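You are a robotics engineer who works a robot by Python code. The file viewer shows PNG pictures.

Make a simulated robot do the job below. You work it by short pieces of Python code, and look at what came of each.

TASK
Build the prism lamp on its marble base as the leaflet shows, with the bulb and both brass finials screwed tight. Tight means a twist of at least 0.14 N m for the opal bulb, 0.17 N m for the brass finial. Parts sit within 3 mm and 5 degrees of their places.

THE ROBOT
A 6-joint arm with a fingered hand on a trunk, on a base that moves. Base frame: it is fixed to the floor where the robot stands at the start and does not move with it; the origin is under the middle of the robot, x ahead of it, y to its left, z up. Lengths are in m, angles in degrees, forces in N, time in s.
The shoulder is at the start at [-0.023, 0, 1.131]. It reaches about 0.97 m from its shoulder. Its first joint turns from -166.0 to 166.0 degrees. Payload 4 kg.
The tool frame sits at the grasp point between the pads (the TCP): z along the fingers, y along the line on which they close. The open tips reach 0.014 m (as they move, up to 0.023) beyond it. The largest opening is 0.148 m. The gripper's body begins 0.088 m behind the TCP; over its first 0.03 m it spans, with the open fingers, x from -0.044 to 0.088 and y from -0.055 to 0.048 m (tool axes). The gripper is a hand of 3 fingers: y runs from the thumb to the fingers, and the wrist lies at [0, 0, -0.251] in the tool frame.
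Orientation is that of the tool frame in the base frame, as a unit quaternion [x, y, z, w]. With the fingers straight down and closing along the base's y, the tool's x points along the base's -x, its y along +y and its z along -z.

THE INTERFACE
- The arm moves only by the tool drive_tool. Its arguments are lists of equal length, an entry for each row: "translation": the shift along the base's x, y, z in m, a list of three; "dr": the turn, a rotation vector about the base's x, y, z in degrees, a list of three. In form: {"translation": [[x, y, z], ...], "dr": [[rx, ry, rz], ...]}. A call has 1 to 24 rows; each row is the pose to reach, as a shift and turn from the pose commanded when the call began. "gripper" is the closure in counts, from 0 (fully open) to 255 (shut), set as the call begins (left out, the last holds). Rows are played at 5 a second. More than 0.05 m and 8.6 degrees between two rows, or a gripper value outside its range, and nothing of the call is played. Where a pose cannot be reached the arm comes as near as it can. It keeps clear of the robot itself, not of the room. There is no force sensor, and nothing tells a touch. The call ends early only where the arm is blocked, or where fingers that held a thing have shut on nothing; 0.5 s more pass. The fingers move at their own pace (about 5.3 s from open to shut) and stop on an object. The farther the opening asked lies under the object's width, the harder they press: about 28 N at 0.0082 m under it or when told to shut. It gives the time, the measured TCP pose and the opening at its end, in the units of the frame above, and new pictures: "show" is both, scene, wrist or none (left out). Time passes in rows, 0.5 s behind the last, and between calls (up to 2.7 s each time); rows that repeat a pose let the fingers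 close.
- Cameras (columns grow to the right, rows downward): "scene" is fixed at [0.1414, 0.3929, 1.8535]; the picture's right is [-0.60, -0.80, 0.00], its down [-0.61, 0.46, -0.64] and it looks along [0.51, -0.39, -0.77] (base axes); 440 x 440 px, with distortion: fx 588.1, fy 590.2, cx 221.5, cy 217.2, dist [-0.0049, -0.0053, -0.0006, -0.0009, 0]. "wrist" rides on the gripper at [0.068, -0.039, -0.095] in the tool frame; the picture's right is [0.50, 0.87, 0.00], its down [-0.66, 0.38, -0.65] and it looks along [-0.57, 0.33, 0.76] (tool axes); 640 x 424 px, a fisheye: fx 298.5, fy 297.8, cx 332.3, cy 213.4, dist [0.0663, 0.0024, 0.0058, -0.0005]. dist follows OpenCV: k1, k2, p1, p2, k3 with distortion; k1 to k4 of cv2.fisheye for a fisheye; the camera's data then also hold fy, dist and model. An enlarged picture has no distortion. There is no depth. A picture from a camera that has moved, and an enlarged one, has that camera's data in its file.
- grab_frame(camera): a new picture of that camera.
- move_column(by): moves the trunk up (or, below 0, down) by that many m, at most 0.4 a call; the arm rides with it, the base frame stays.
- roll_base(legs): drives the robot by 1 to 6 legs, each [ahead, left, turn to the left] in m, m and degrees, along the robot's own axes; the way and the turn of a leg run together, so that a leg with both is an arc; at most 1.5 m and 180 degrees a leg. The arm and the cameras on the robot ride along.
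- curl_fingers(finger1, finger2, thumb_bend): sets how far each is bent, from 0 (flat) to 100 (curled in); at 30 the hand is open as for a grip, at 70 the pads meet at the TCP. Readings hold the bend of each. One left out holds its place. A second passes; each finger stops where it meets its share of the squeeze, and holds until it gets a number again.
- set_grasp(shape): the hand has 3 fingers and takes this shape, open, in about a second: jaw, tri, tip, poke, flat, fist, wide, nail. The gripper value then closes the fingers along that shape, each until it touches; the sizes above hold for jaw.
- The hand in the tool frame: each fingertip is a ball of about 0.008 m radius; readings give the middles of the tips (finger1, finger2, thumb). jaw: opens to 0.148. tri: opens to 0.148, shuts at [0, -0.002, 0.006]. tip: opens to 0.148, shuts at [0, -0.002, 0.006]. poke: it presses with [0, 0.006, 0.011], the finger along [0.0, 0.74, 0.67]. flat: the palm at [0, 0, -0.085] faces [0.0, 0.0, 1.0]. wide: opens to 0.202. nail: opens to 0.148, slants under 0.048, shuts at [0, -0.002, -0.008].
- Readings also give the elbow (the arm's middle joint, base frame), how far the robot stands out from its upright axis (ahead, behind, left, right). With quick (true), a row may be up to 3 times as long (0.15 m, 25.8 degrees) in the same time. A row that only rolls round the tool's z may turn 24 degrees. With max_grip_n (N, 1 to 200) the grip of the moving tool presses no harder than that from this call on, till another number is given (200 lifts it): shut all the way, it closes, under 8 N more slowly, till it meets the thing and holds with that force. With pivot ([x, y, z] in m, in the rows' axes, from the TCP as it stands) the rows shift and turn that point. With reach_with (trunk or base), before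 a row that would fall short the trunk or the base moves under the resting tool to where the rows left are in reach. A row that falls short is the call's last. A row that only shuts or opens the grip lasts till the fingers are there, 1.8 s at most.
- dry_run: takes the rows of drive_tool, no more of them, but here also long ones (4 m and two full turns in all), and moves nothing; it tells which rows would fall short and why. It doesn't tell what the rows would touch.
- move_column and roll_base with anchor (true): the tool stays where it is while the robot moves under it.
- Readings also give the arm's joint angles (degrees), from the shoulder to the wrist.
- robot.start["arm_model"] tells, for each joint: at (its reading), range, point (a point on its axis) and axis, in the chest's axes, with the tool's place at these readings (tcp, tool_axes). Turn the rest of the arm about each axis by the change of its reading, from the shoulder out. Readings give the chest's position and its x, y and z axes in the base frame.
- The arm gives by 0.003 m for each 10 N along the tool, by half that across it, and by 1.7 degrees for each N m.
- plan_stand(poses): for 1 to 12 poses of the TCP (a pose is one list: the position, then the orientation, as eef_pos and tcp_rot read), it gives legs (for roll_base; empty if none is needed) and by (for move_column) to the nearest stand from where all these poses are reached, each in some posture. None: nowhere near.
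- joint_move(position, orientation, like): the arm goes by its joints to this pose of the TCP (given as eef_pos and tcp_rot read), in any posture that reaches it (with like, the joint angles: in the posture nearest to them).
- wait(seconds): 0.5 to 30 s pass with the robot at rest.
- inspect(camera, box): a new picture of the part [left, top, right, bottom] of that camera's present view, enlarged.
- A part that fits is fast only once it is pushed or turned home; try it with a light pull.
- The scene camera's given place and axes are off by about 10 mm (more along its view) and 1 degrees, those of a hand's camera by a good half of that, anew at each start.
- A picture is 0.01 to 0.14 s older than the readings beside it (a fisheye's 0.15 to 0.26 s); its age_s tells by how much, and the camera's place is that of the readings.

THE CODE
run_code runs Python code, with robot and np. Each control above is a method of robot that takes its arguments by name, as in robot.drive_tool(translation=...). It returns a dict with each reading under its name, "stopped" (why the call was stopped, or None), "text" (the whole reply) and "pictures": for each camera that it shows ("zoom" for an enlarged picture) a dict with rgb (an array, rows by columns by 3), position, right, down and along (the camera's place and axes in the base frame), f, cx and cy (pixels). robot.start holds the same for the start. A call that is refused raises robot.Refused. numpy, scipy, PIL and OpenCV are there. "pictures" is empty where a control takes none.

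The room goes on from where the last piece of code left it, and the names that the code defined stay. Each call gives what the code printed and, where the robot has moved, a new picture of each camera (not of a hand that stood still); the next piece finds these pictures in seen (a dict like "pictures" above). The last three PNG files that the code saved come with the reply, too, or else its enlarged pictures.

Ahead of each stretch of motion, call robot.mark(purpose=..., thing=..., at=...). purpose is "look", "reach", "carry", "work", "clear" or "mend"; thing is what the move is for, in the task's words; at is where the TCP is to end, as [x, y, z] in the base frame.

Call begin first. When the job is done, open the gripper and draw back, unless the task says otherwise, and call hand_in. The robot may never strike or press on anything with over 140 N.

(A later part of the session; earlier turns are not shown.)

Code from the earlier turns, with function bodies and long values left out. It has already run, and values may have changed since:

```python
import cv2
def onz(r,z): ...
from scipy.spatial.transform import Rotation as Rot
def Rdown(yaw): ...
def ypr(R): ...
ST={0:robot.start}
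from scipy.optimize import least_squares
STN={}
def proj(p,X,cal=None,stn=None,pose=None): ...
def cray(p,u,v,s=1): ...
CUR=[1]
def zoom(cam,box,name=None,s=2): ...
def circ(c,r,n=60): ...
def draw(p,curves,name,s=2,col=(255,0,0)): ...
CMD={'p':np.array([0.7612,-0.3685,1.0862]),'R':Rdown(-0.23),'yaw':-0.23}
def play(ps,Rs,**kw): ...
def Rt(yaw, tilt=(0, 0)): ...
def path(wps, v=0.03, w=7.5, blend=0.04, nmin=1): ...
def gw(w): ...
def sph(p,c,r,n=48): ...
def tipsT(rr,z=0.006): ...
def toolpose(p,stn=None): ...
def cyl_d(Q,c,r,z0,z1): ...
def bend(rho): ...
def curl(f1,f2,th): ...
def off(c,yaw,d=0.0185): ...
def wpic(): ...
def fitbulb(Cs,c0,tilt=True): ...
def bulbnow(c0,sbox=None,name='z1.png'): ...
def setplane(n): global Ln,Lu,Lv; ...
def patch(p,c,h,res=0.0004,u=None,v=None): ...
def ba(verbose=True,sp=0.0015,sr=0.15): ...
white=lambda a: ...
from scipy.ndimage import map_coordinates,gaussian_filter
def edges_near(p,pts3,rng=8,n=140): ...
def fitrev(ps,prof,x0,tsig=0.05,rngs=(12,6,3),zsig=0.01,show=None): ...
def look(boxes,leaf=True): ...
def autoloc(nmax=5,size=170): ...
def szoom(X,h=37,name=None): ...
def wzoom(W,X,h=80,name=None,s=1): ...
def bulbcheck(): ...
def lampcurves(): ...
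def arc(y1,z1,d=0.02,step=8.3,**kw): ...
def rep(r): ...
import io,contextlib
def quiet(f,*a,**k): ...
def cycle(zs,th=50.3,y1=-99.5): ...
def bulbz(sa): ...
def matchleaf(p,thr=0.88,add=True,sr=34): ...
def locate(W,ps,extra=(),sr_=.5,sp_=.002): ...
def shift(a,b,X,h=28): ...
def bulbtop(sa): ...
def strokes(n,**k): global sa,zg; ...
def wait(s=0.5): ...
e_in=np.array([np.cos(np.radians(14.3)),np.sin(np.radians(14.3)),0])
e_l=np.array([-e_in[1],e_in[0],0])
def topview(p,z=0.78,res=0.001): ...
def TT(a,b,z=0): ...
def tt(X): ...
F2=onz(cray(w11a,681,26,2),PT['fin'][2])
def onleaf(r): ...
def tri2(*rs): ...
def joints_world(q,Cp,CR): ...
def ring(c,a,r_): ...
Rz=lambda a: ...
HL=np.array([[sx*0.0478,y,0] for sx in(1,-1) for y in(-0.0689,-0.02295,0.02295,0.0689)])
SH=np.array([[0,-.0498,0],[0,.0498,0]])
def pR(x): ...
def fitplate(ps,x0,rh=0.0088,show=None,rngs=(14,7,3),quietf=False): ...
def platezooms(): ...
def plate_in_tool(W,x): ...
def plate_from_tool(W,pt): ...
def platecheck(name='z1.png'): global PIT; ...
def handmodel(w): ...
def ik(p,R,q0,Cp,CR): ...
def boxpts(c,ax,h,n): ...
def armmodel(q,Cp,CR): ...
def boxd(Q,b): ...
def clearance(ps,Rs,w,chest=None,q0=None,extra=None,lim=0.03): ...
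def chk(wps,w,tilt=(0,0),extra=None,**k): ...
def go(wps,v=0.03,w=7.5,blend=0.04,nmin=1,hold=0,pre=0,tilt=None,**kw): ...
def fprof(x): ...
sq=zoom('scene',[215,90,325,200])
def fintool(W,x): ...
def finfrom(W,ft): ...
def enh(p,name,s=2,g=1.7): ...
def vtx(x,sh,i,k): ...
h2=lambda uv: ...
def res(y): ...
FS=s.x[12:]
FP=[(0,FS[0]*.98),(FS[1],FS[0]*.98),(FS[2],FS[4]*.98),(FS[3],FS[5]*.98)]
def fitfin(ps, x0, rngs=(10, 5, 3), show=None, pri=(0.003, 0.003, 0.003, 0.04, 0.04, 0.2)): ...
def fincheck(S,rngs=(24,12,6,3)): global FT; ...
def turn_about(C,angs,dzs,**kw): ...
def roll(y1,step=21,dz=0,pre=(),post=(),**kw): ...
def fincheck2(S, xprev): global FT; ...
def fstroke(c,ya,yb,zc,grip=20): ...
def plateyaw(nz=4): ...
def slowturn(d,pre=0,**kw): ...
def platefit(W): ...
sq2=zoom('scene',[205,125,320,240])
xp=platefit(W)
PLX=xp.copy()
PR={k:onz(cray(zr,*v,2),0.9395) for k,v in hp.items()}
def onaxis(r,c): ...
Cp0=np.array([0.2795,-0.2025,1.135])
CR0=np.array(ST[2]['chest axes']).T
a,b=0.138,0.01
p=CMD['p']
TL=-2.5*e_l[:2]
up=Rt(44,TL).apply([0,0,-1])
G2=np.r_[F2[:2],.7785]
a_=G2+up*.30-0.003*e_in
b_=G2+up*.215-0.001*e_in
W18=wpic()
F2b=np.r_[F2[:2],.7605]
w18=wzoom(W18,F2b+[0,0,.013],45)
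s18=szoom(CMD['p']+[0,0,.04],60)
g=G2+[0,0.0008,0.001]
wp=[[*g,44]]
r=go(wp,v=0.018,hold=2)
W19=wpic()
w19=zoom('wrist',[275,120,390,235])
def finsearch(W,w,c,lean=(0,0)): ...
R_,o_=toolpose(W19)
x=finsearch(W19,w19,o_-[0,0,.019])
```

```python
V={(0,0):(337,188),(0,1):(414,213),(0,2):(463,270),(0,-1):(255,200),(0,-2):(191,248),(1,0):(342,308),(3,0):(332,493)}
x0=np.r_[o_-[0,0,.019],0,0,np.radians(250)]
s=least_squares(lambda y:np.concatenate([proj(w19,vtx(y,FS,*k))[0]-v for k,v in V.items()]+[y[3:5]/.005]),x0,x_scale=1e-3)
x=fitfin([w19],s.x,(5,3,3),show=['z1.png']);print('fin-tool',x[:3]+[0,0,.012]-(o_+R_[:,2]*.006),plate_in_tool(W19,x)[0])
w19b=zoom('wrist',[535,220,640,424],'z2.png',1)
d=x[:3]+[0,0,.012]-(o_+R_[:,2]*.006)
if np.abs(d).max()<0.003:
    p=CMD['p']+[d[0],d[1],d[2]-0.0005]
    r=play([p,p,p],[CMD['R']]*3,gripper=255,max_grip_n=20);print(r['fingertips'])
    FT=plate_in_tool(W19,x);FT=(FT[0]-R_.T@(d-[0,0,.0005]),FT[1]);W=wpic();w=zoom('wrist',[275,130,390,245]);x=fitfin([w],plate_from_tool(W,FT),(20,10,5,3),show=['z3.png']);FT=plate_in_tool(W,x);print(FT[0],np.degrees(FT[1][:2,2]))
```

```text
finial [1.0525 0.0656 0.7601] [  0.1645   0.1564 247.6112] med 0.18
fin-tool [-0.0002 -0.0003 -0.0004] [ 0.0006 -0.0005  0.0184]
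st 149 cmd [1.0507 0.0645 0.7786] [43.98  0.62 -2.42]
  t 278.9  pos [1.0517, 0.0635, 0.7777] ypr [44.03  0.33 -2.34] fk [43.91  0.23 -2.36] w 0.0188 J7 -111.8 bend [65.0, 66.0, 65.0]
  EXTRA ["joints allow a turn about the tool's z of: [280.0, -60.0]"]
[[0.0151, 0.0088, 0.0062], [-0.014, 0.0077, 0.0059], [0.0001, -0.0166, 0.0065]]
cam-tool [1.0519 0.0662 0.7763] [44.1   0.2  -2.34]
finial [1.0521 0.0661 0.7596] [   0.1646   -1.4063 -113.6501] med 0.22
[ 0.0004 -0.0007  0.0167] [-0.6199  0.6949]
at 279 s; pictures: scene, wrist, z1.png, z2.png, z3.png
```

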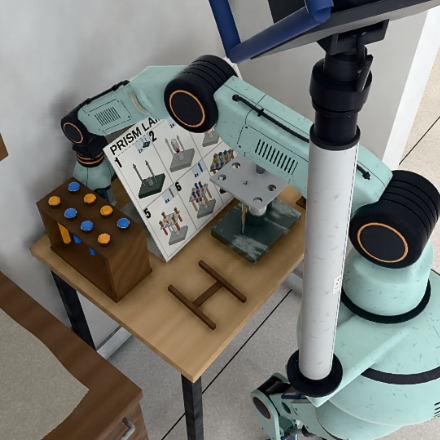

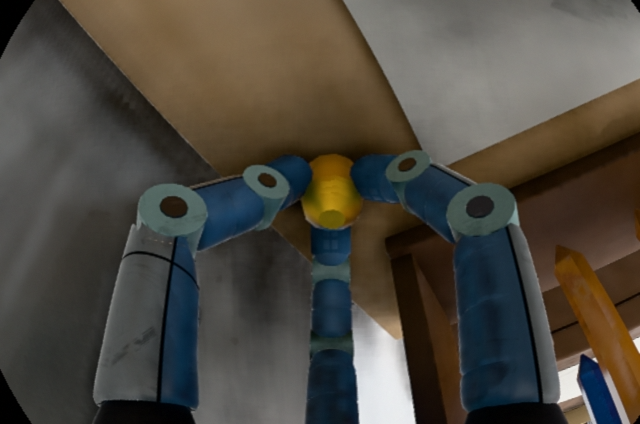

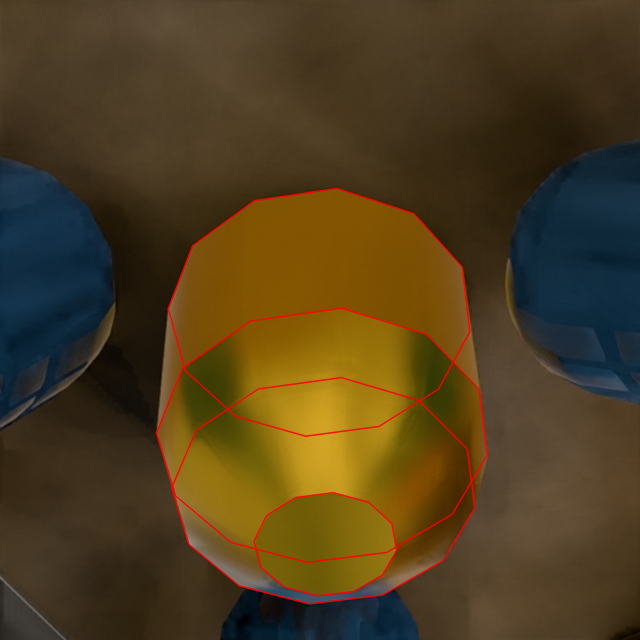

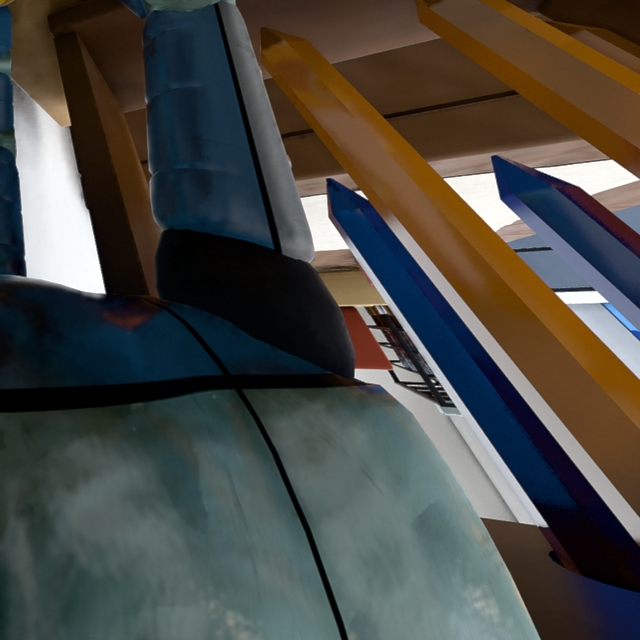

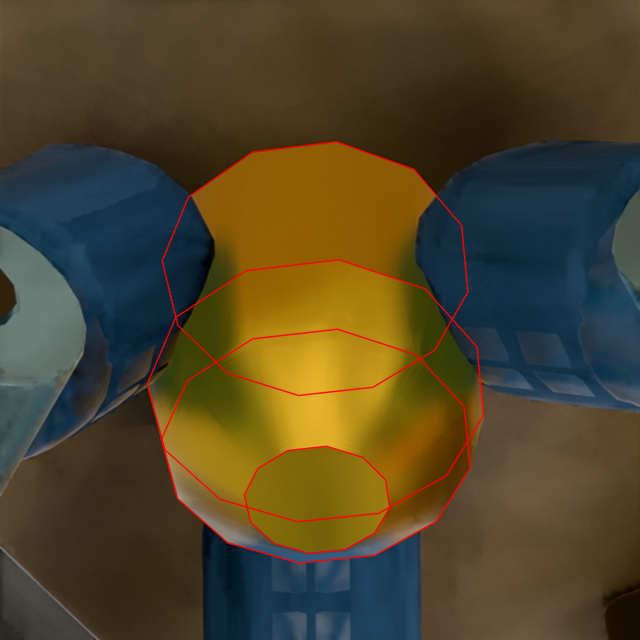

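```python
STN[W19['st']]=np.r_[0,0,0,-.0017,-.0016,.0004]
print('tips',onaxis(cray(w19b,261,27),PR['a_r2']),onaxis(cray(w19b,327,179),PR['b_r3']),onaxis(cray(w19b,492,155),PR['b_l2']))
SL=np.array([0.7685,-0.1509,0.9682])+onz(cray(sq2,313,423,2),.9682)-onz(cray(sq,243,724,2),.9682);print(SL,pR(xp).apply(SH[1])+xp[:3])
p=CMD['p'];a_=p+up*.295-0.002*e_in
wp=[[*a_,44],[*TT(0.90,-0.25,1.078),55],[SL[0],SL[1],1.04,79],[SL[0],SL[1],0.9905,80]]
chk(wp,0.02,tilt=TL,v=0.036,blend=[.02,.04,.03])
robot.mark(purpose='carry',thing='brass finial',at=[SL[0],SL[1],0.979])
rows=path(wp,v=0.036,blend=[.02,.04,.03]);fr=np.clip((rows[:,:3]@e_in-0.75)/0.2,0,1);Rs=[Rt(x_[3],TL*f) for x_,f in zip(rows,fr)]
r=play(list(rows[:,:3])+[rows[-1,:3]]*1,Rs+[Rs[-1]]*1);CMD['yaw']=80
W,w,s_,x=fincheck(SL)
```

```text
tips (np.float64(0.7843), np.float64(0.0018)) (np.float64(0.8423), np.float64(0.032)) (np.float64(0.8342), np.float64(0.0422))
[ 0.7687 -0.1524  0.9682] [ 0.7693 -0.1516  0.9583]
21 rows
clear mm {'hand-wall': (15.0, 0), 'hand-table': (16.9, 0), 'hand-rack': (9.9, 0), 'arm-wall': (20.5, 0), 'arm-leaflet': (22.9, 0), 'hand-heads': (29.1, 1), 'hand-leaflet': (18.1, 4), 'hand-knob': (18.7, 20), 'hand-plate': (17.7, 20)} q [  -5.7    0.9    0.   135.5    2.9   36.7 -166.9] ikerr 0.0
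st 150 cmd [ 0.7687 -0.1524  0.9905] [80.  0.  0.]
  t 283.5  pos [0.7711, -0.1513, 0.9906] ypr [79.93 -0.15  0.18] fk [79.97  0.05  0.19] w 0.0194 J7 -160.6 bend [65.0, 66.0, 64.0]
  EXTRA ["joints allow a turn about the tool's z of: [330.0, -10.0]"]
cam-tool [ 0.7693 -0.1509  0.9903] [79.96  0.02  0.27]
located 20 / 20 rms 0.55 [ 0.7701 -0.1524  0.9951] [79.89 -0.11  0.08] -cmd [1.41 0.03 4.58] [-0.11 -0.11  0.08]
finial [ 0.7704 -0.153   0.9786] [ -1.9025   0.8615 -76.3249] med 0.25
finial [ 0.7704 -0.153   0.9787] [ -1.9462   0.796  -76.7127] med 0.3
in tool [ 0.0005 -0.0004  0.0164] [-0.3791  1.9354] bottom-stud mm [ 1.73 -0.56 10.47]
at 284 s; pictures: scene, wrist, z1.png, z2.png
```

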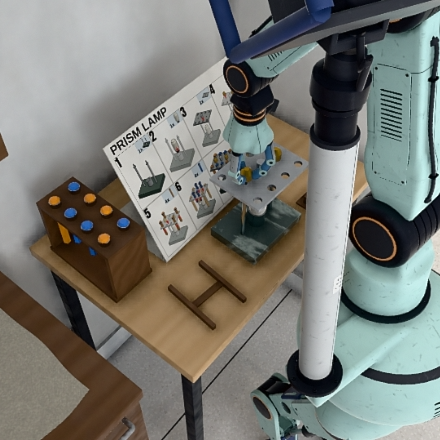

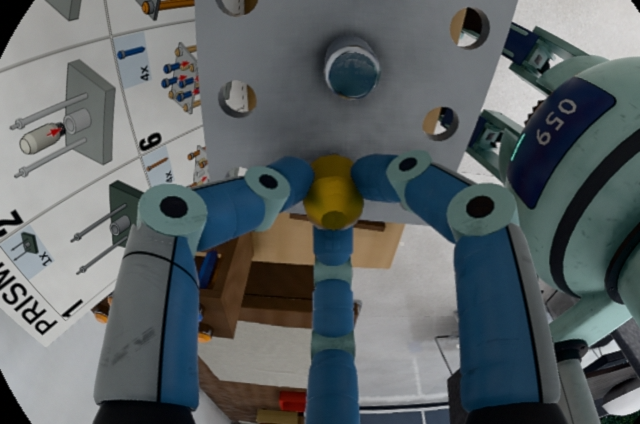

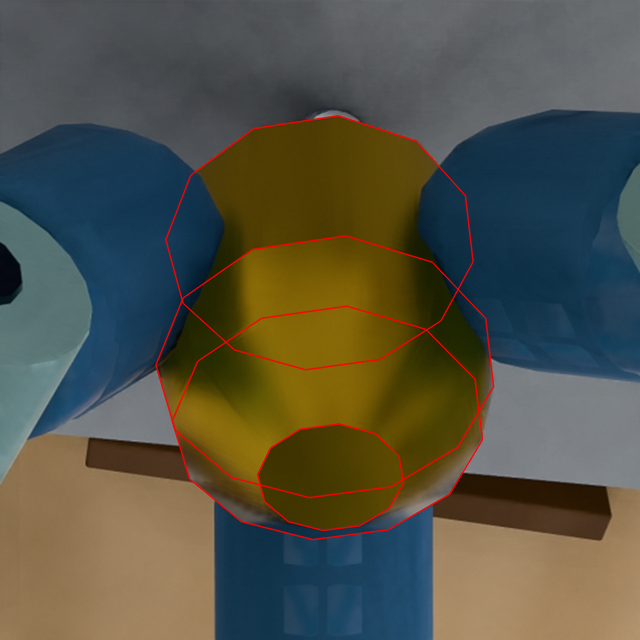

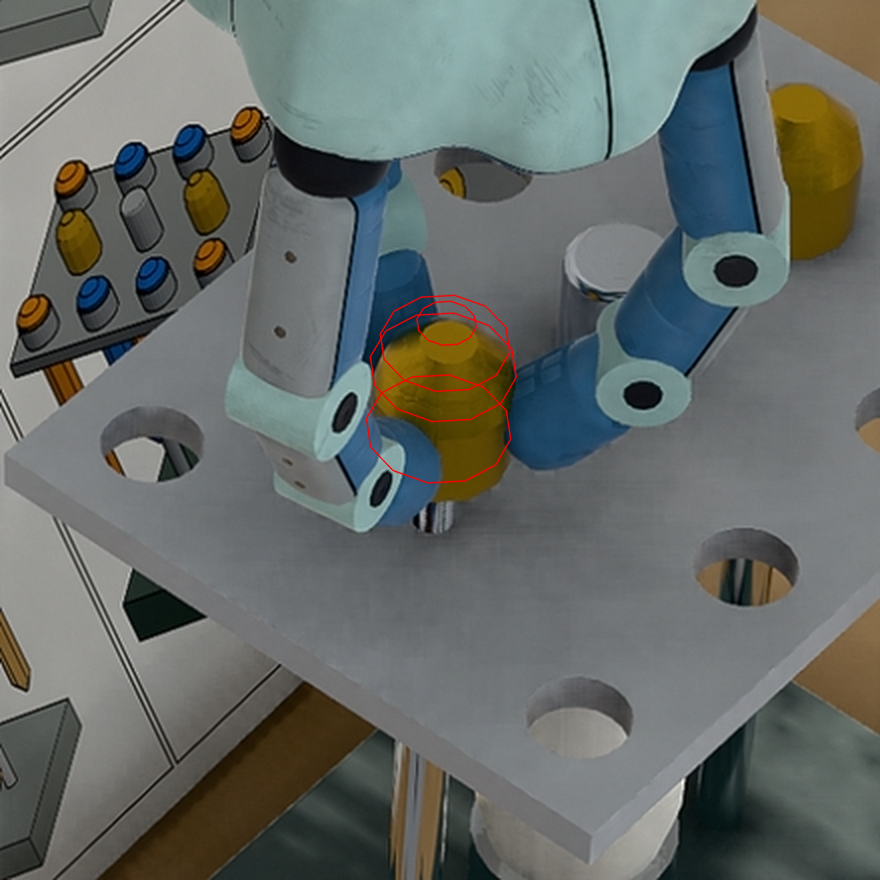

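```python
p=CMD['p']+[-0.0003,0.0004,-0.0037]
r=go([[*p,80]],v=0.002,tilt=(1.7,-0.7),hold=2)
W,w,s_,x=fincheck(SL)
```

```text
st 151 cmd [ 0.7684 -0.152   0.9868] [79.99  1.7  -0.7 ]
  t 284.4  pos [0.7713, -0.1512, 0.9882] ypr [79.76  1.38 -0.94] fk [79.85  1.33 -0.97] w 0.0194 J7 -163.5 bend [65.0, 66.0, 64.0]
  EXTRA ["joints allow a turn about the tool's z of: [330.0, -10.0]"]
cam-tool [ 0.77   -0.1508  0.9867] [79.8   1.51 -0.94]
located 18 / 18 rms 0.49 [ 0.7696 -0.1522  0.987 ] [79.7   1.35 -1.04] -cmd [ 1.17 -0.12  0.21] [-0.29 -0.35 -0.34]
finial [ 0.7695 -0.1525  0.9706] [ -0.3366  -0.2169 -76.1612] med 0.22
finial [ 0.7696 -0.1525  0.9706] [ -0.3818  -0.418  -76.5792] med 0.32
in tool [ 0.0006 -0.0005  0.0164] [-0.2998  1.8095] bottom-stud mm [ 0.87 -0.1   2.44]
at 284 s; pictures: scene, wrist, z1.png, z2.png
```

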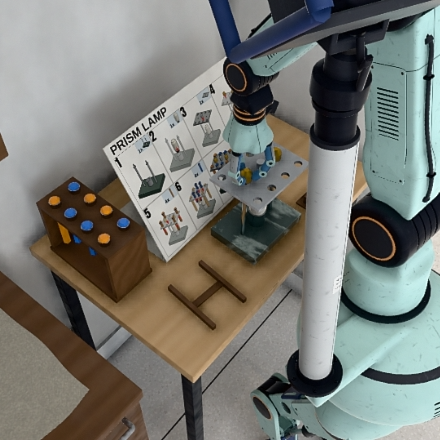

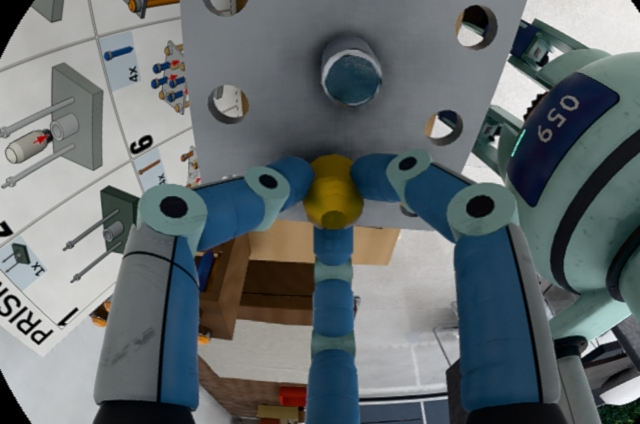

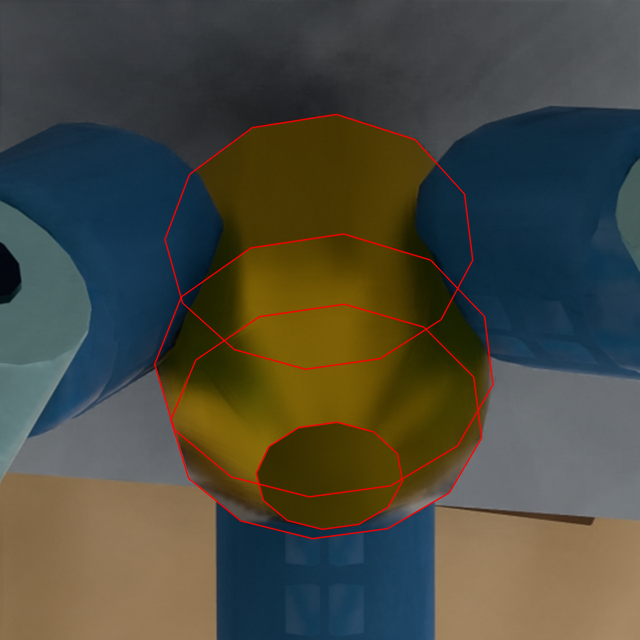

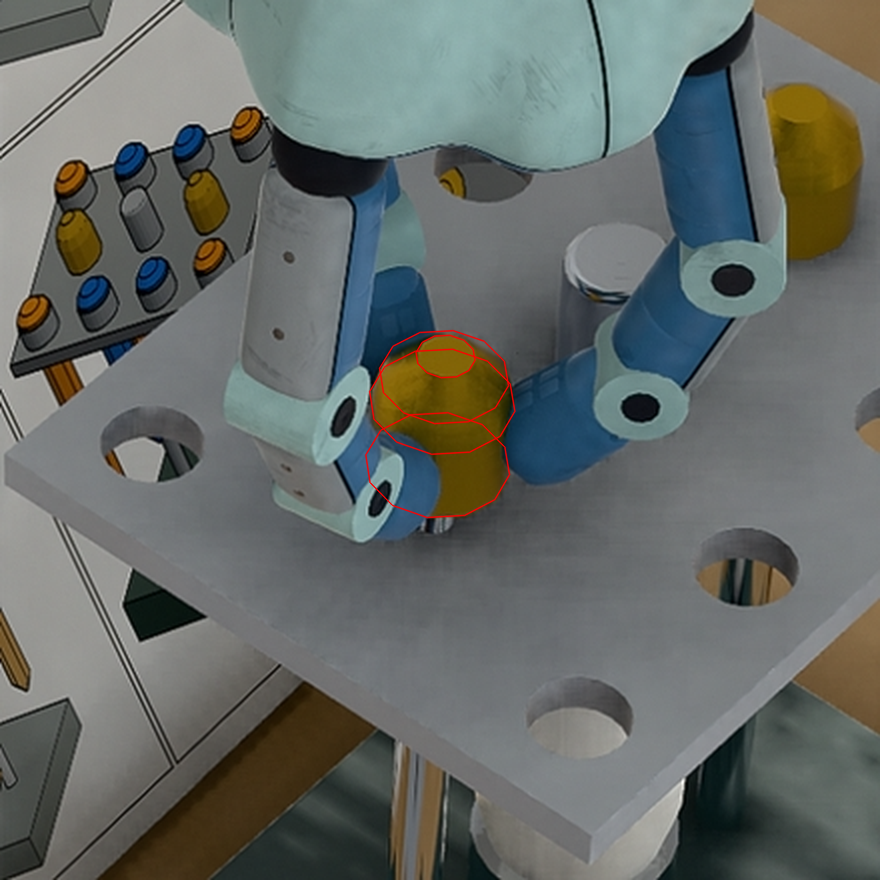

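```python
p=CMD['p']+[-0.0007,0.0002,0];R=CMD['R']
r=play([p-[0,0,z] for z in(.001,.002,.004,.0058,.0058)],[R]*5)
W,w,s_,x=fincheck(SL)
```

```text
st 152 cmd [ 0.7677 -0.1518  0.981 ] [79.99  1.7  -0.7 ]
  t 285.5  pos [0.7709, -0.1516, 0.9814] ypr [79.76  1.38 -0.94] fk [79.75  1.33 -0.96] w 0.0195 J7 -163.4 bend [65.0, 66.0, 64.0]
  EXTRA ["joints allow a turn about the tool's z of: [330.0, -10.0]"]
cam-tool [ 0.7687 -0.1503  0.9814] [79.85  1.53 -0.87]
located 22 / 22 rms 0.53 [ 0.769  -0.1516  0.9827] [79.78  1.3  -1.04] -cmd [1.3  0.22 1.65] [-0.21 -0.4  -0.34]
finial [ 0.7689 -0.152   0.9663] [ -0.2758  -0.0183 -76.5273] med 0.26
finial [ 0.7689 -0.1519  0.9661] [ -0.279    0.0729 -76.3332] med 0.45
in tool [ 0.0006 -0.0003  0.0165] [-0.8131  1.7502] bottom-stud mm [ 0.16  0.51 -2.06]
at 286 s; pictures: scene, wrist, z1.png, z2.png
```

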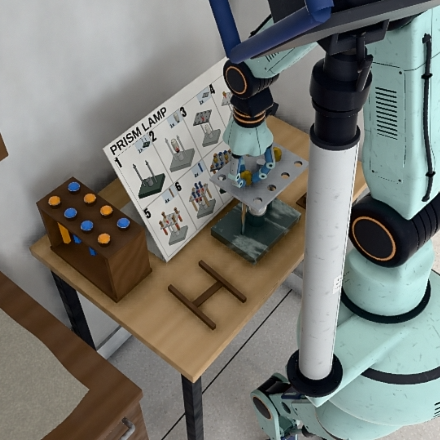

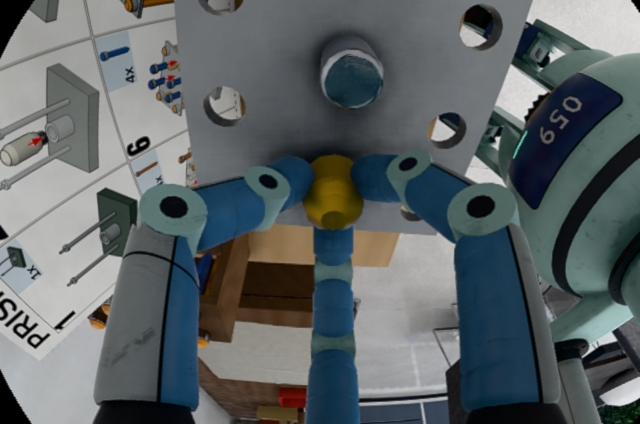

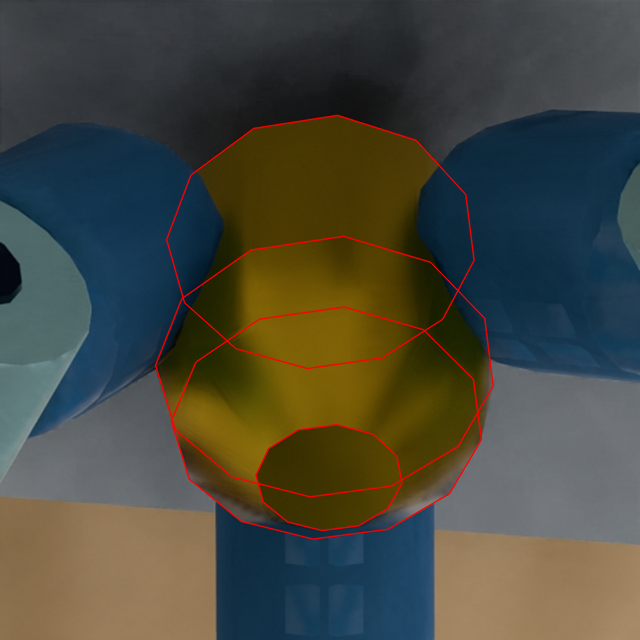

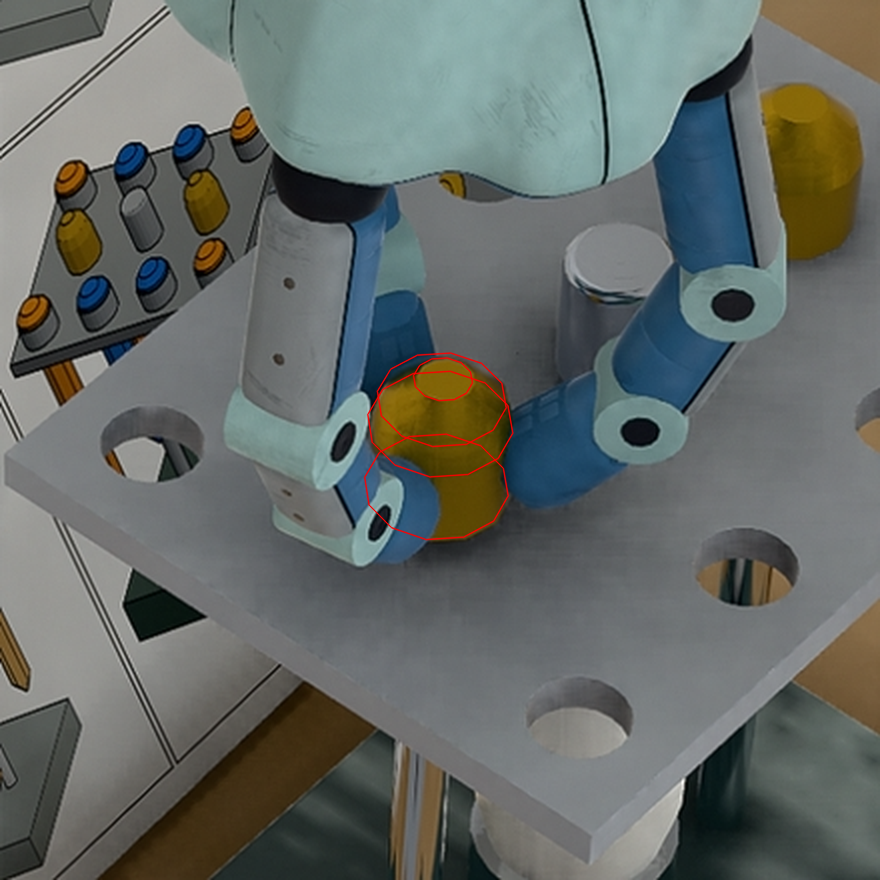

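```python
robot.mark(purpose='work',thing='brass finial',at=[SL[0],SL[1],0.978])
r=turn_about(CMD['p'],[0,0,-7,-15,-23,-31,-35],[-.0018]+[-.0036]*6)
c=np.r_[SL[:2]+[-0.0010,0.0002],0.9835]
r=play([CMD['p'],(CMD['p']+c)/2,c],[CMD['R'],Rt(45,(.5,-.7)),Rdown(45)],gripper=gw(0.032))
W,x=fincheck2(SL,np.r_[SL[:2],.9622,0,0,0])
if abs(x[2]-.9622)<.001:
    r=roll(-203,pre=[c],post=[c-[0,0,.0007]],dz=-.0007,gripper=255,max_grip_n=20);print(r['fingertips'])
    W,x=fincheck2(SL,x-[0,0,.0007,0,0,0])
```

```text
st 153 cmd [ 0.7677 -0.1518  0.9774] [44.99  0.99 -1.55]
  t 287.3  pos [0.7716, -0.152, 0.9783] ypr [44.8   0.49 -1.78] fk [44.85  0.59 -1.66] w 0.0198 J7 -130.0 bend [65.0, 66.0, 64.0]
  EXTRA ["joints allow a turn about the tool's z of: [300.0, -40.0]"]
st 154 cmd [ 0.7677 -0.1522  0.9835] [45.  0.  0.]
  t 289.0  pos [0.7692, -0.1543, 0.9834] ypr [44.77  0.19 -0.17] fk [44.73  0.02 -0.18] w 0.0336 J7 -126.6 bend [62.0, 61.0, 61.0]
  EXTRA ["joints allow a turn about the tool's z of: [300.0, -40.0]"]
cam-tool [ 0.7693 -0.1531  0.9826] [44.72  0.11 -0.16]
located 24 / 24 rms 0.57 [ 0.7673 -0.1538  0.9833] [44.78 -0.03 -0.14] -cmd [-0.42 -1.6  -0.25] [-0.22 -0.03 -0.14]
finial [ 0.7685 -0.1521  0.9624] [0.0715 0.2601 8.4709] med 0.24
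   in tool [-0.002   0.0004  0.0208] gap to plate mm 3.42 phase 8.5
st 155 cmd [ 0.7677 -0.1522  0.9828] [157.   0.   0.]
  t 293.0  pos [0.7702, -0.1522, 0.982] ypr [156.68  -0.11   0.02] fk [156.58  -0.2   -0.09] w 0.0212 J7 122.2 bend [65.0, 65.0, 64.0]
  EXTRA ["joints allow a turn about the tool's z of: [50.0, -290.0]"]
[[0.0144, 0.0077, 0.0047], [-0.0166, 0.0087, 0.0063], [0.0, -0.0163, 0.0044]]
cam-tool [ 0.7671 -0.1513  0.9814] [156.6   -0.16   0.01]
few matches 0
finial [ 0.7696 -0.1509  0.9617] [-7.5018  0.1415  2.7209] med 0.53
   in tool [ 0.0021 -0.0013  0.0197] gap to plate mm 2.68 phase 2.7
at 293 s; pictures: scene, wrist, z1.png, z2.png
```

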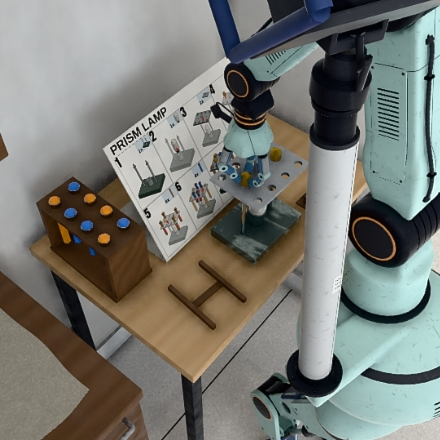

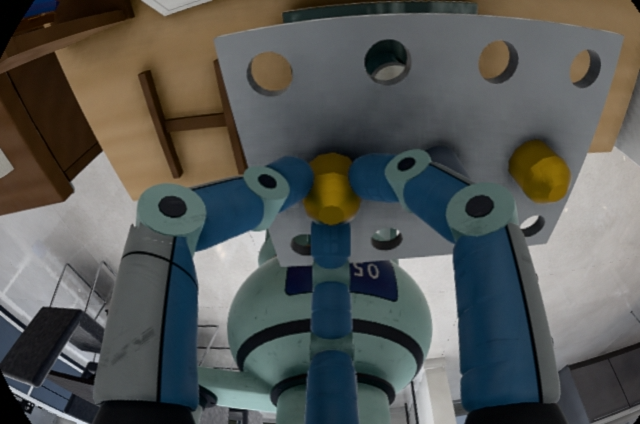

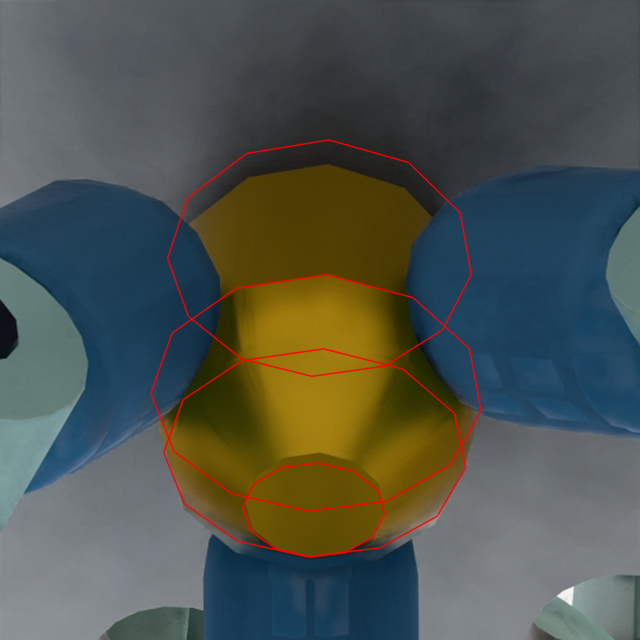

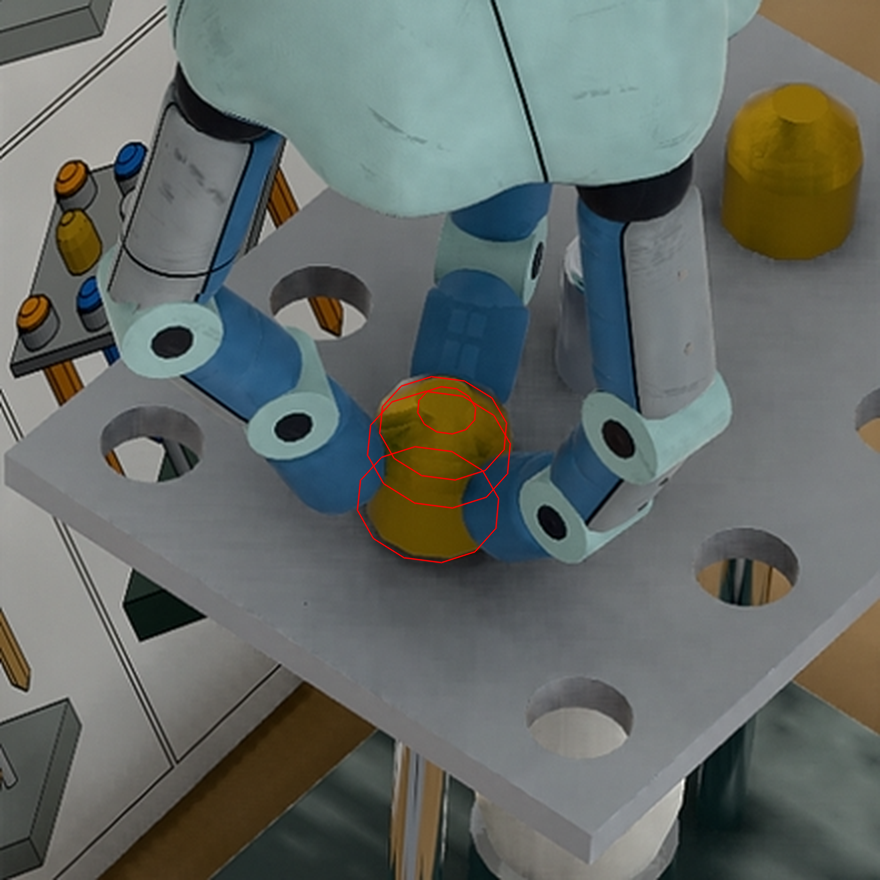

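```python
def locplate(W=None):
    W=wpic() if W is None else W;STN.pop(W['st'],None)
    H=pR(PLX).apply(HL)+PLX[:3];uv=proj(W,H);vis=[i for i in range(8) if 25<uv[i,0]<615 and 25<uv[i,1]<260]
    x=fitplate([wzoom(W,H[i],50) for i in vis],PLX,rh=.00905,rngs=(50,25,10,5,3))
    D=pR(PLX)*pR(x).inv();o=np.array(W['position']);STN[W['st']]=np.r_[D.as_rotvec(),D.apply(o-x[:3])+PLX[:3]-o]
    R_,o_=toolpose(W);print('   by plate',o_,ypr(Rot.from_matrix(R_)),np.round((o_-CMD['p'])*1e3,2));return W
def fincheck3(S,xprev,leaf=False):
    W=autoloc()[0] if leaf else locplate();w=zoom('wrist',[275,125,390,240]);s=szoom(S+[0,0,.01]);best=None
    w['sm']=gaussian_filter(w['rgb'].astype(float),(.8,.8,0));G=gaussian_filter(np.hypot(*[np.linalg.norm(np.gradient(w['sm'],axis=a),axis=2) for a in(0,1)]),1.0)
    for ph in (0,6,12,18,24):
      for rn in ((14,8,5,3,3),(28,14,7,4,3)):
        with contextlib.redirect_stdout(io.StringIO()): x=fitfin([w],np.r_[xprev[:3],0,0,np.radians(ph)],rn,pri=(.003,.003,.002,.003,.003,.2))
        uv=proj(w,np.vstack([np.linspace(vtx(x,FS,i,k),vtx(x,FS,i,k+1),12) for k in range(12) for i in range(4)]));sc=np.minimum(map_coordinates(G,[uv[:,1],uv[:,0]],order=1),10).mean()
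        if best is None or sc>best[0]: best=(sc,x)
    x=fitfin([w,s],best[1],(3,3),show=['z1.png','z2.png']);print('   gap mm',round((x[2]-.958)*1e3,2),'phase',round(np.degrees(x[5])%30,1));return W,x
SL=np.array([0.7686,-0.1521,0.9682])
W,x=fincheck3(SL,np.r_[SL[:2],.9617])
c=np.r_[SL[:2]+[-0.0006,0.0007],0.9835]
if x[2]<0.9621:
  for zc in (0.9835,0.983,0.9825):
    z0=x[2];r=fstroke(c,80,-203,zc);W,x=fincheck3(SL,np.r_[SL[:2],z0-.0008])
    if z0-x[2]<0.0003: break
```

```text
cam-tool [ 0.7671 -0.1513  0.9814] [156.6   -0.16   0.01]
plate [ 0.7765 -0.1993  0.9573] lean/yaw [ 0.0485  0.0502 11.6577] dr 0.06 n 228 med 0.39
   by plate [ 0.7699 -0.1525  0.9824] [157.18  -0.3   -0.1 ] [ 2.22 -0.24 -0.38]
finial [ 0.7687 -0.1521  0.9615] [-0.5325 -0.1856  2.3727] med 0.29
   gap mm 3.51 phase 2.4
st 157 cmd [ 0.768  -0.1514  0.9827] [157.   0.   0.]
  t 301.7  pos [0.7696, -0.1512, 0.9814] ypr [156.68   0.22  -0.05] fk [156.7    0.19  -0.08] w 0.0216 J7 121.9 bend [65.0, 66.0, 64.0]
  EXTRA ["joints allow a turn about the tool's z of: [50.0, -290.0]"]
cam-tool [ 0.7664 -0.1515  0.9807] [156.81   0.17  -0.1 ]
plate [ 0.7781 -0.2024  0.9593] lean/yaw [ 0.1855  1.2363 10.8463] dr 0.03 n 64 med 0.46
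   by plate [ 0.7668 -0.1502  0.9808] [158.21  -0.07  -1.39] [-1.22  1.17 -1.87]
finial [ 0.7669 -0.1494  0.9596] [ -0.4142  -1.2452 -10.4183] med 0.2
   gap mm 1.56 phase 19.6
st 159 cmd [ 0.768  -0.1514  0.9822] [157.   0.   0.]
  t 310.4  pos [0.7696, -0.1519, 0.9817] ypr [156.82   0.22  -0.05] fk [156.79   0.19  -0.11] w 0.0209 J7 121.9 bend [65.0, 65.0, 64.0]
  EXTRA ["joints allow a turn about the tool's z of: [50.0, -290.0]"]
cam-tool [ 0.7689 -0.1513  0.9814] [156.77   0.15  -0.17]
plate [ 0.7755 -0.2     0.9576] lean/yaw [ 0.1349 -0.0131  7.9371] dr 0.07 n 194 med 0.39
   by plate [ 0.7695 -0.1522  0.9821] [161.06  -0.06  -0.21] [ 1.46 -0.84 -0.11]
finial [ 0.7687 -0.1518  0.96  ] [-0.4776 -0.1119  9.5561] med 0.29
   gap mm 1.97 phase 9.6
at 310 s; pictures: scene, wrist, z1.png, z2.png
```

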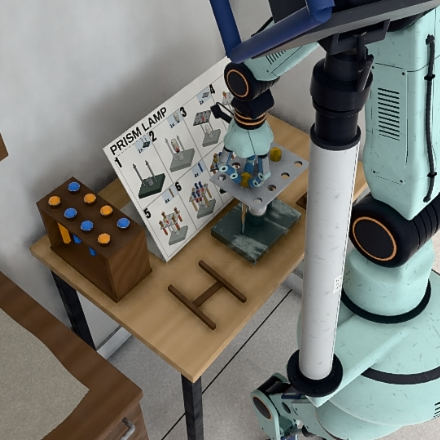

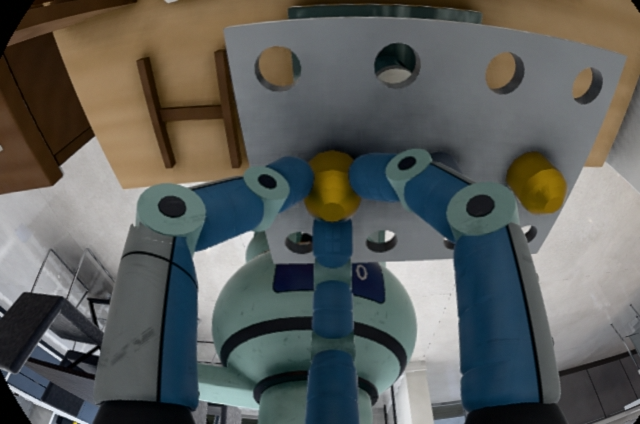

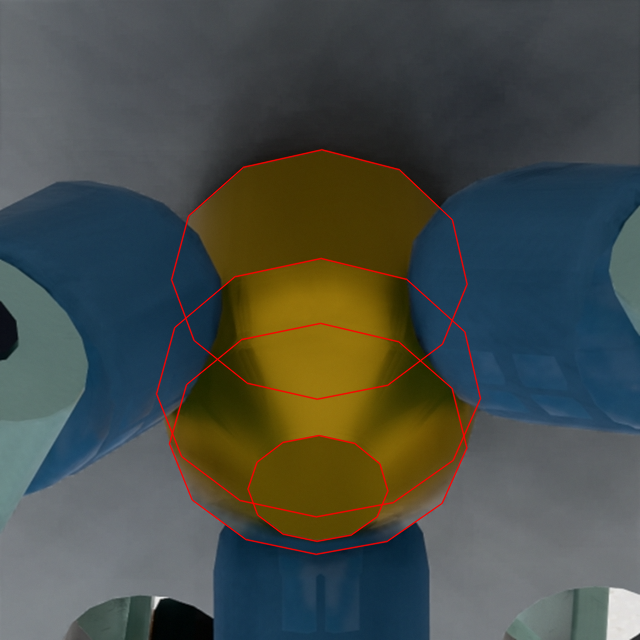

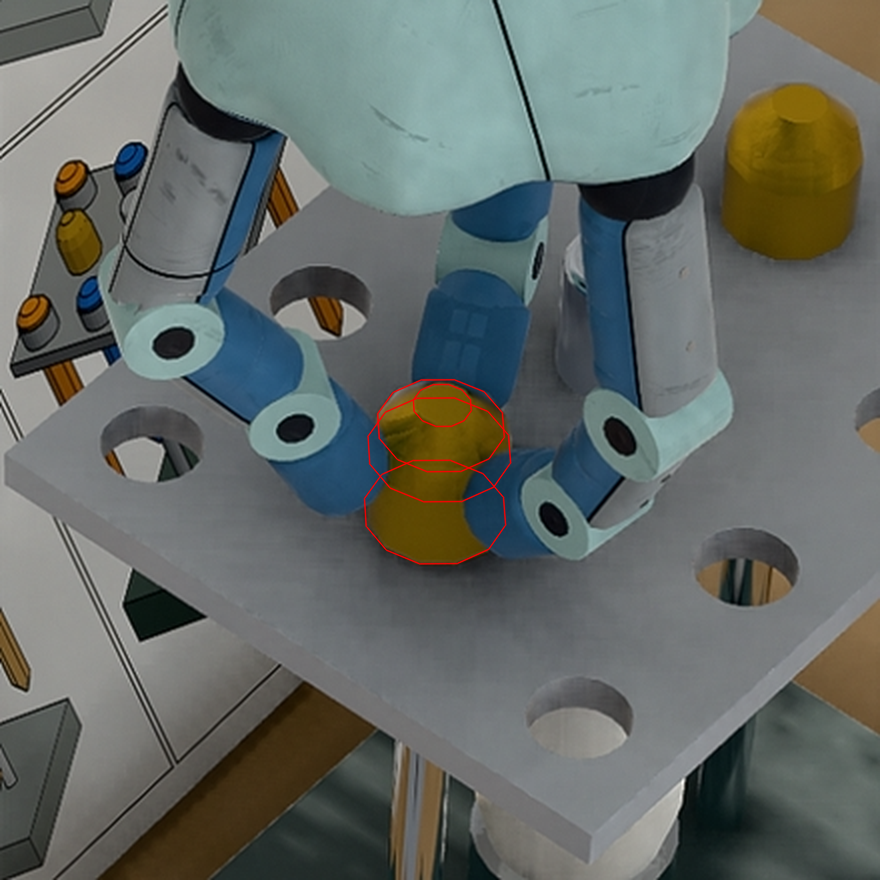

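```python
for zc in (0.9825,0.982):
    r=fstroke(c,80,-203,zc);print(r['fingertips'])
W,x=fincheck3(SL,np.r_[SL[:2],.9584])
```

```text
st 161 cmd [ 0.768  -0.1514  0.9817] [157.   0.   0.]
  t 319.1  pos [0.7704, -0.1503, 0.9824] ypr [156.82  -0.07  -0.34] fk [156.91  -0.06  -0.45] w 0.0196 J7 121.2 bend [64.0, 65.0, 65.0]
  EXTRA ["joints allow a turn about the tool's z of: [50.0, -290.0]"]
[[0.0161, 0.0098, 0.006], [-0.0135, 0.0086, 0.006], [0.0009, -0.0146, 0.0048]]
st 163 cmd [ 0.768  -0.1514  0.9812] [157.   0.   0.]
  t 328.1  pos [0.77, -0.1517, 0.9827] ypr [157.04   0.45  -0.09] fk [157.02   0.29  -0.12] w 0.0223 J7 121.5 bend [65.0, 66.0, 64.0]
  EXTRA ["joints allow a turn about the tool's z of: [50.0, -290.0]"]
[[0.015, 0.0093, 0.0048], [-0.0138, 0.0078, 0.0054], [0.0004, -0.017, 0.005]]
cam-tool [ 0.7675 -0.1503  0.98  ] [157.     0.29  -0.2 ]
plate [ 0.7783 -0.2013  0.9581] lean/yaw [ 0.3235  1.6442 10.8132] dr 0.13 n 33 med 0.27
   by plate [ 0.7677 -0.1502  0.9815] [158.43  -0.08  -1.89] [-0.32  1.15  0.35]
finial [ 0.7673 -0.1494  0.9588] [ -0.688   -1.4967 -15.0526] med 0.26
   gap mm 0.8 phase 14.9
at 328 s; pictures: scene, wrist, z1.png, z2.png
```

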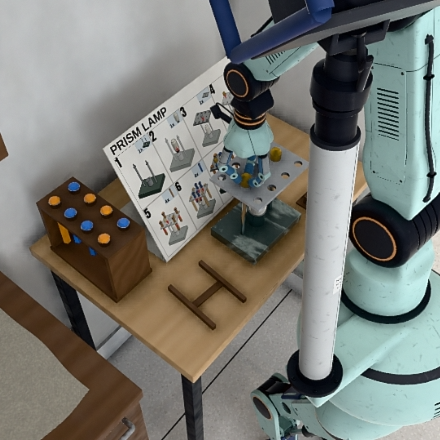

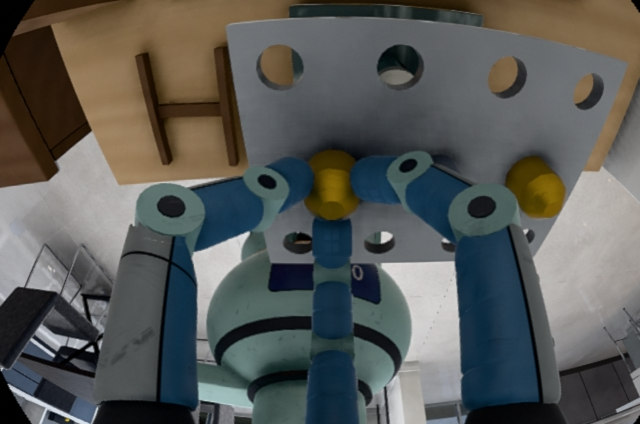

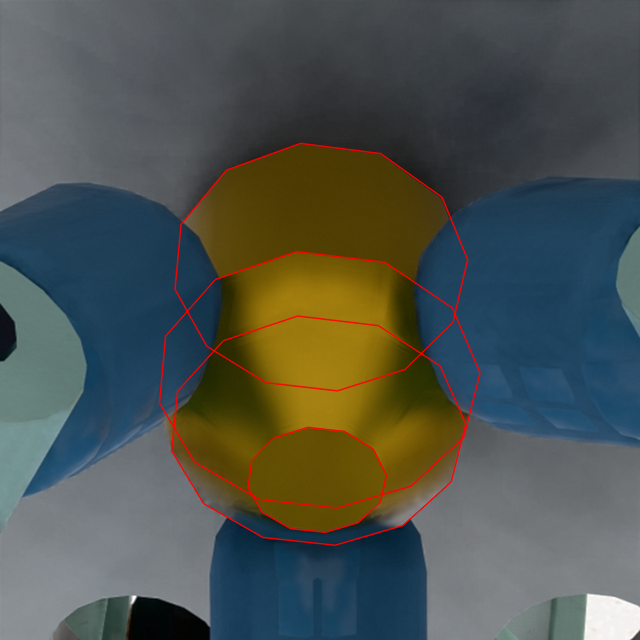

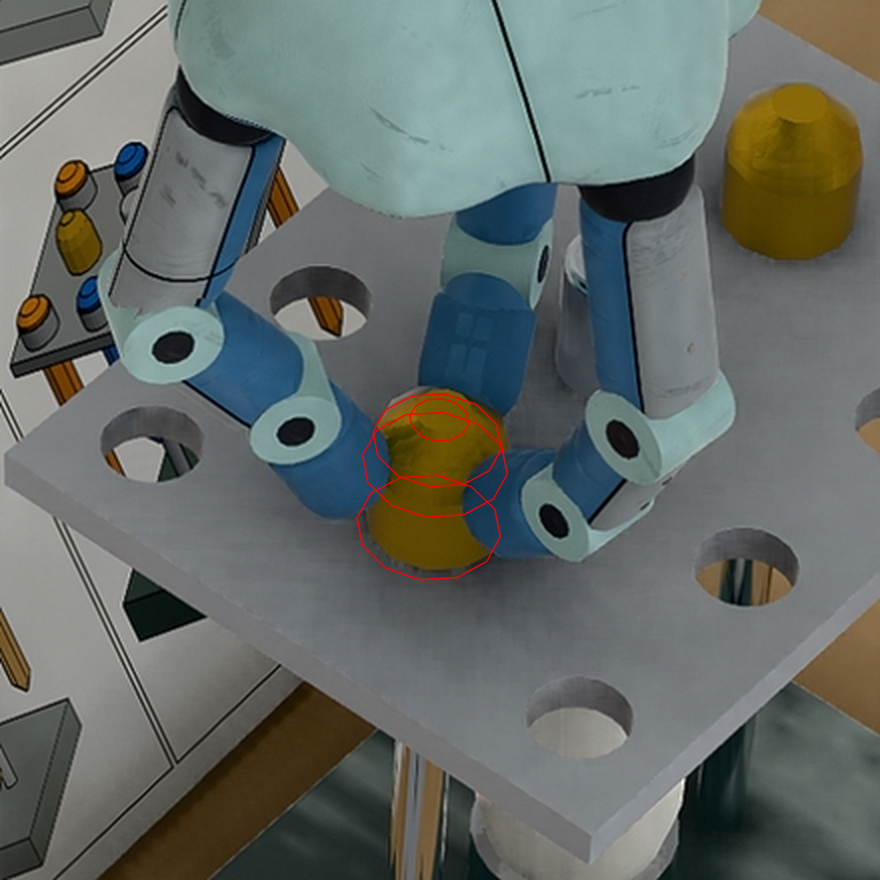

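```python
up_=np.r_[c[:2],0.9885];dn=np.r_[c[:2],0.9785]
quiet(roll,-10,step=23,pre=[CMD['p'].copy(),up_],post=[dn,dn],gripper=gw(0.032))
W,x=fincheck3(SL,np.r_[SL[:2],.9583],leaf=True);ph=np.degrees(x[5])
r=slowturn(73,pre=1,gripper=255,max_grip_n=28)
W,x=fincheck3(SL,x,leaf=True);print('lag',(np.degrees(x[5])-(ph-73)+15)%30-15)
```

```text
cam-tool [ 0.769  -0.1525  0.9752] [-10.12   0.06   0.  ]
located 27 / 27 rms 0.57 [ 0.7679 -0.1518  0.9822] [-10.22  -0.03   0.06] -cmd [-0.11 -0.37  3.66] [-0.22 -0.03  0.06]
finial [ 0.7686 -0.1518  0.9583] [ 0.2065  0.0814 12.873 ] med 0.24
   gap mm 0.34 phase 12.9
st 165 cmd [ 0.768  -0.1514  0.9785] [-83.   0.   0.]
  t 335.5  pos [0.7705, -0.1525, 0.9762] ypr [-82.94   0.05   0.57] fk [-82.96   0.04   0.36] w 0.0198 J7 2.8 bend [66.0, 66.0, 65.0]
  EXTRA ["joints allow a turn about the tool's z of: [170.0, -170.0]"]
[[0.0153, 0.0069, 0.0053], [-0.0142, 0.0075, 0.0048], [0.0003, -0.0169, 0.0055]] side deg [-5.7  2.2  1. ]
cam-tool [ 0.7694 -0.1528  0.9752] [-83.02   0.18   0.27]
located 30 / 30 rms 0.38 [ 0.7692 -0.1516  0.9767] [-82.64   0.25   0.35] -cmd [ 1.24 -0.15 -1.8 ] [0.36 0.25 0.35]
finial [ 0.7689 -0.1522  0.9581] [ 0.1198 -0.3122 32.0129] med 0.26
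   gap mm 0.09 phase 2.0
lag 2.1399059125164115
at 336 s; pictures: scene, wrist, z1.png, z2.png
```

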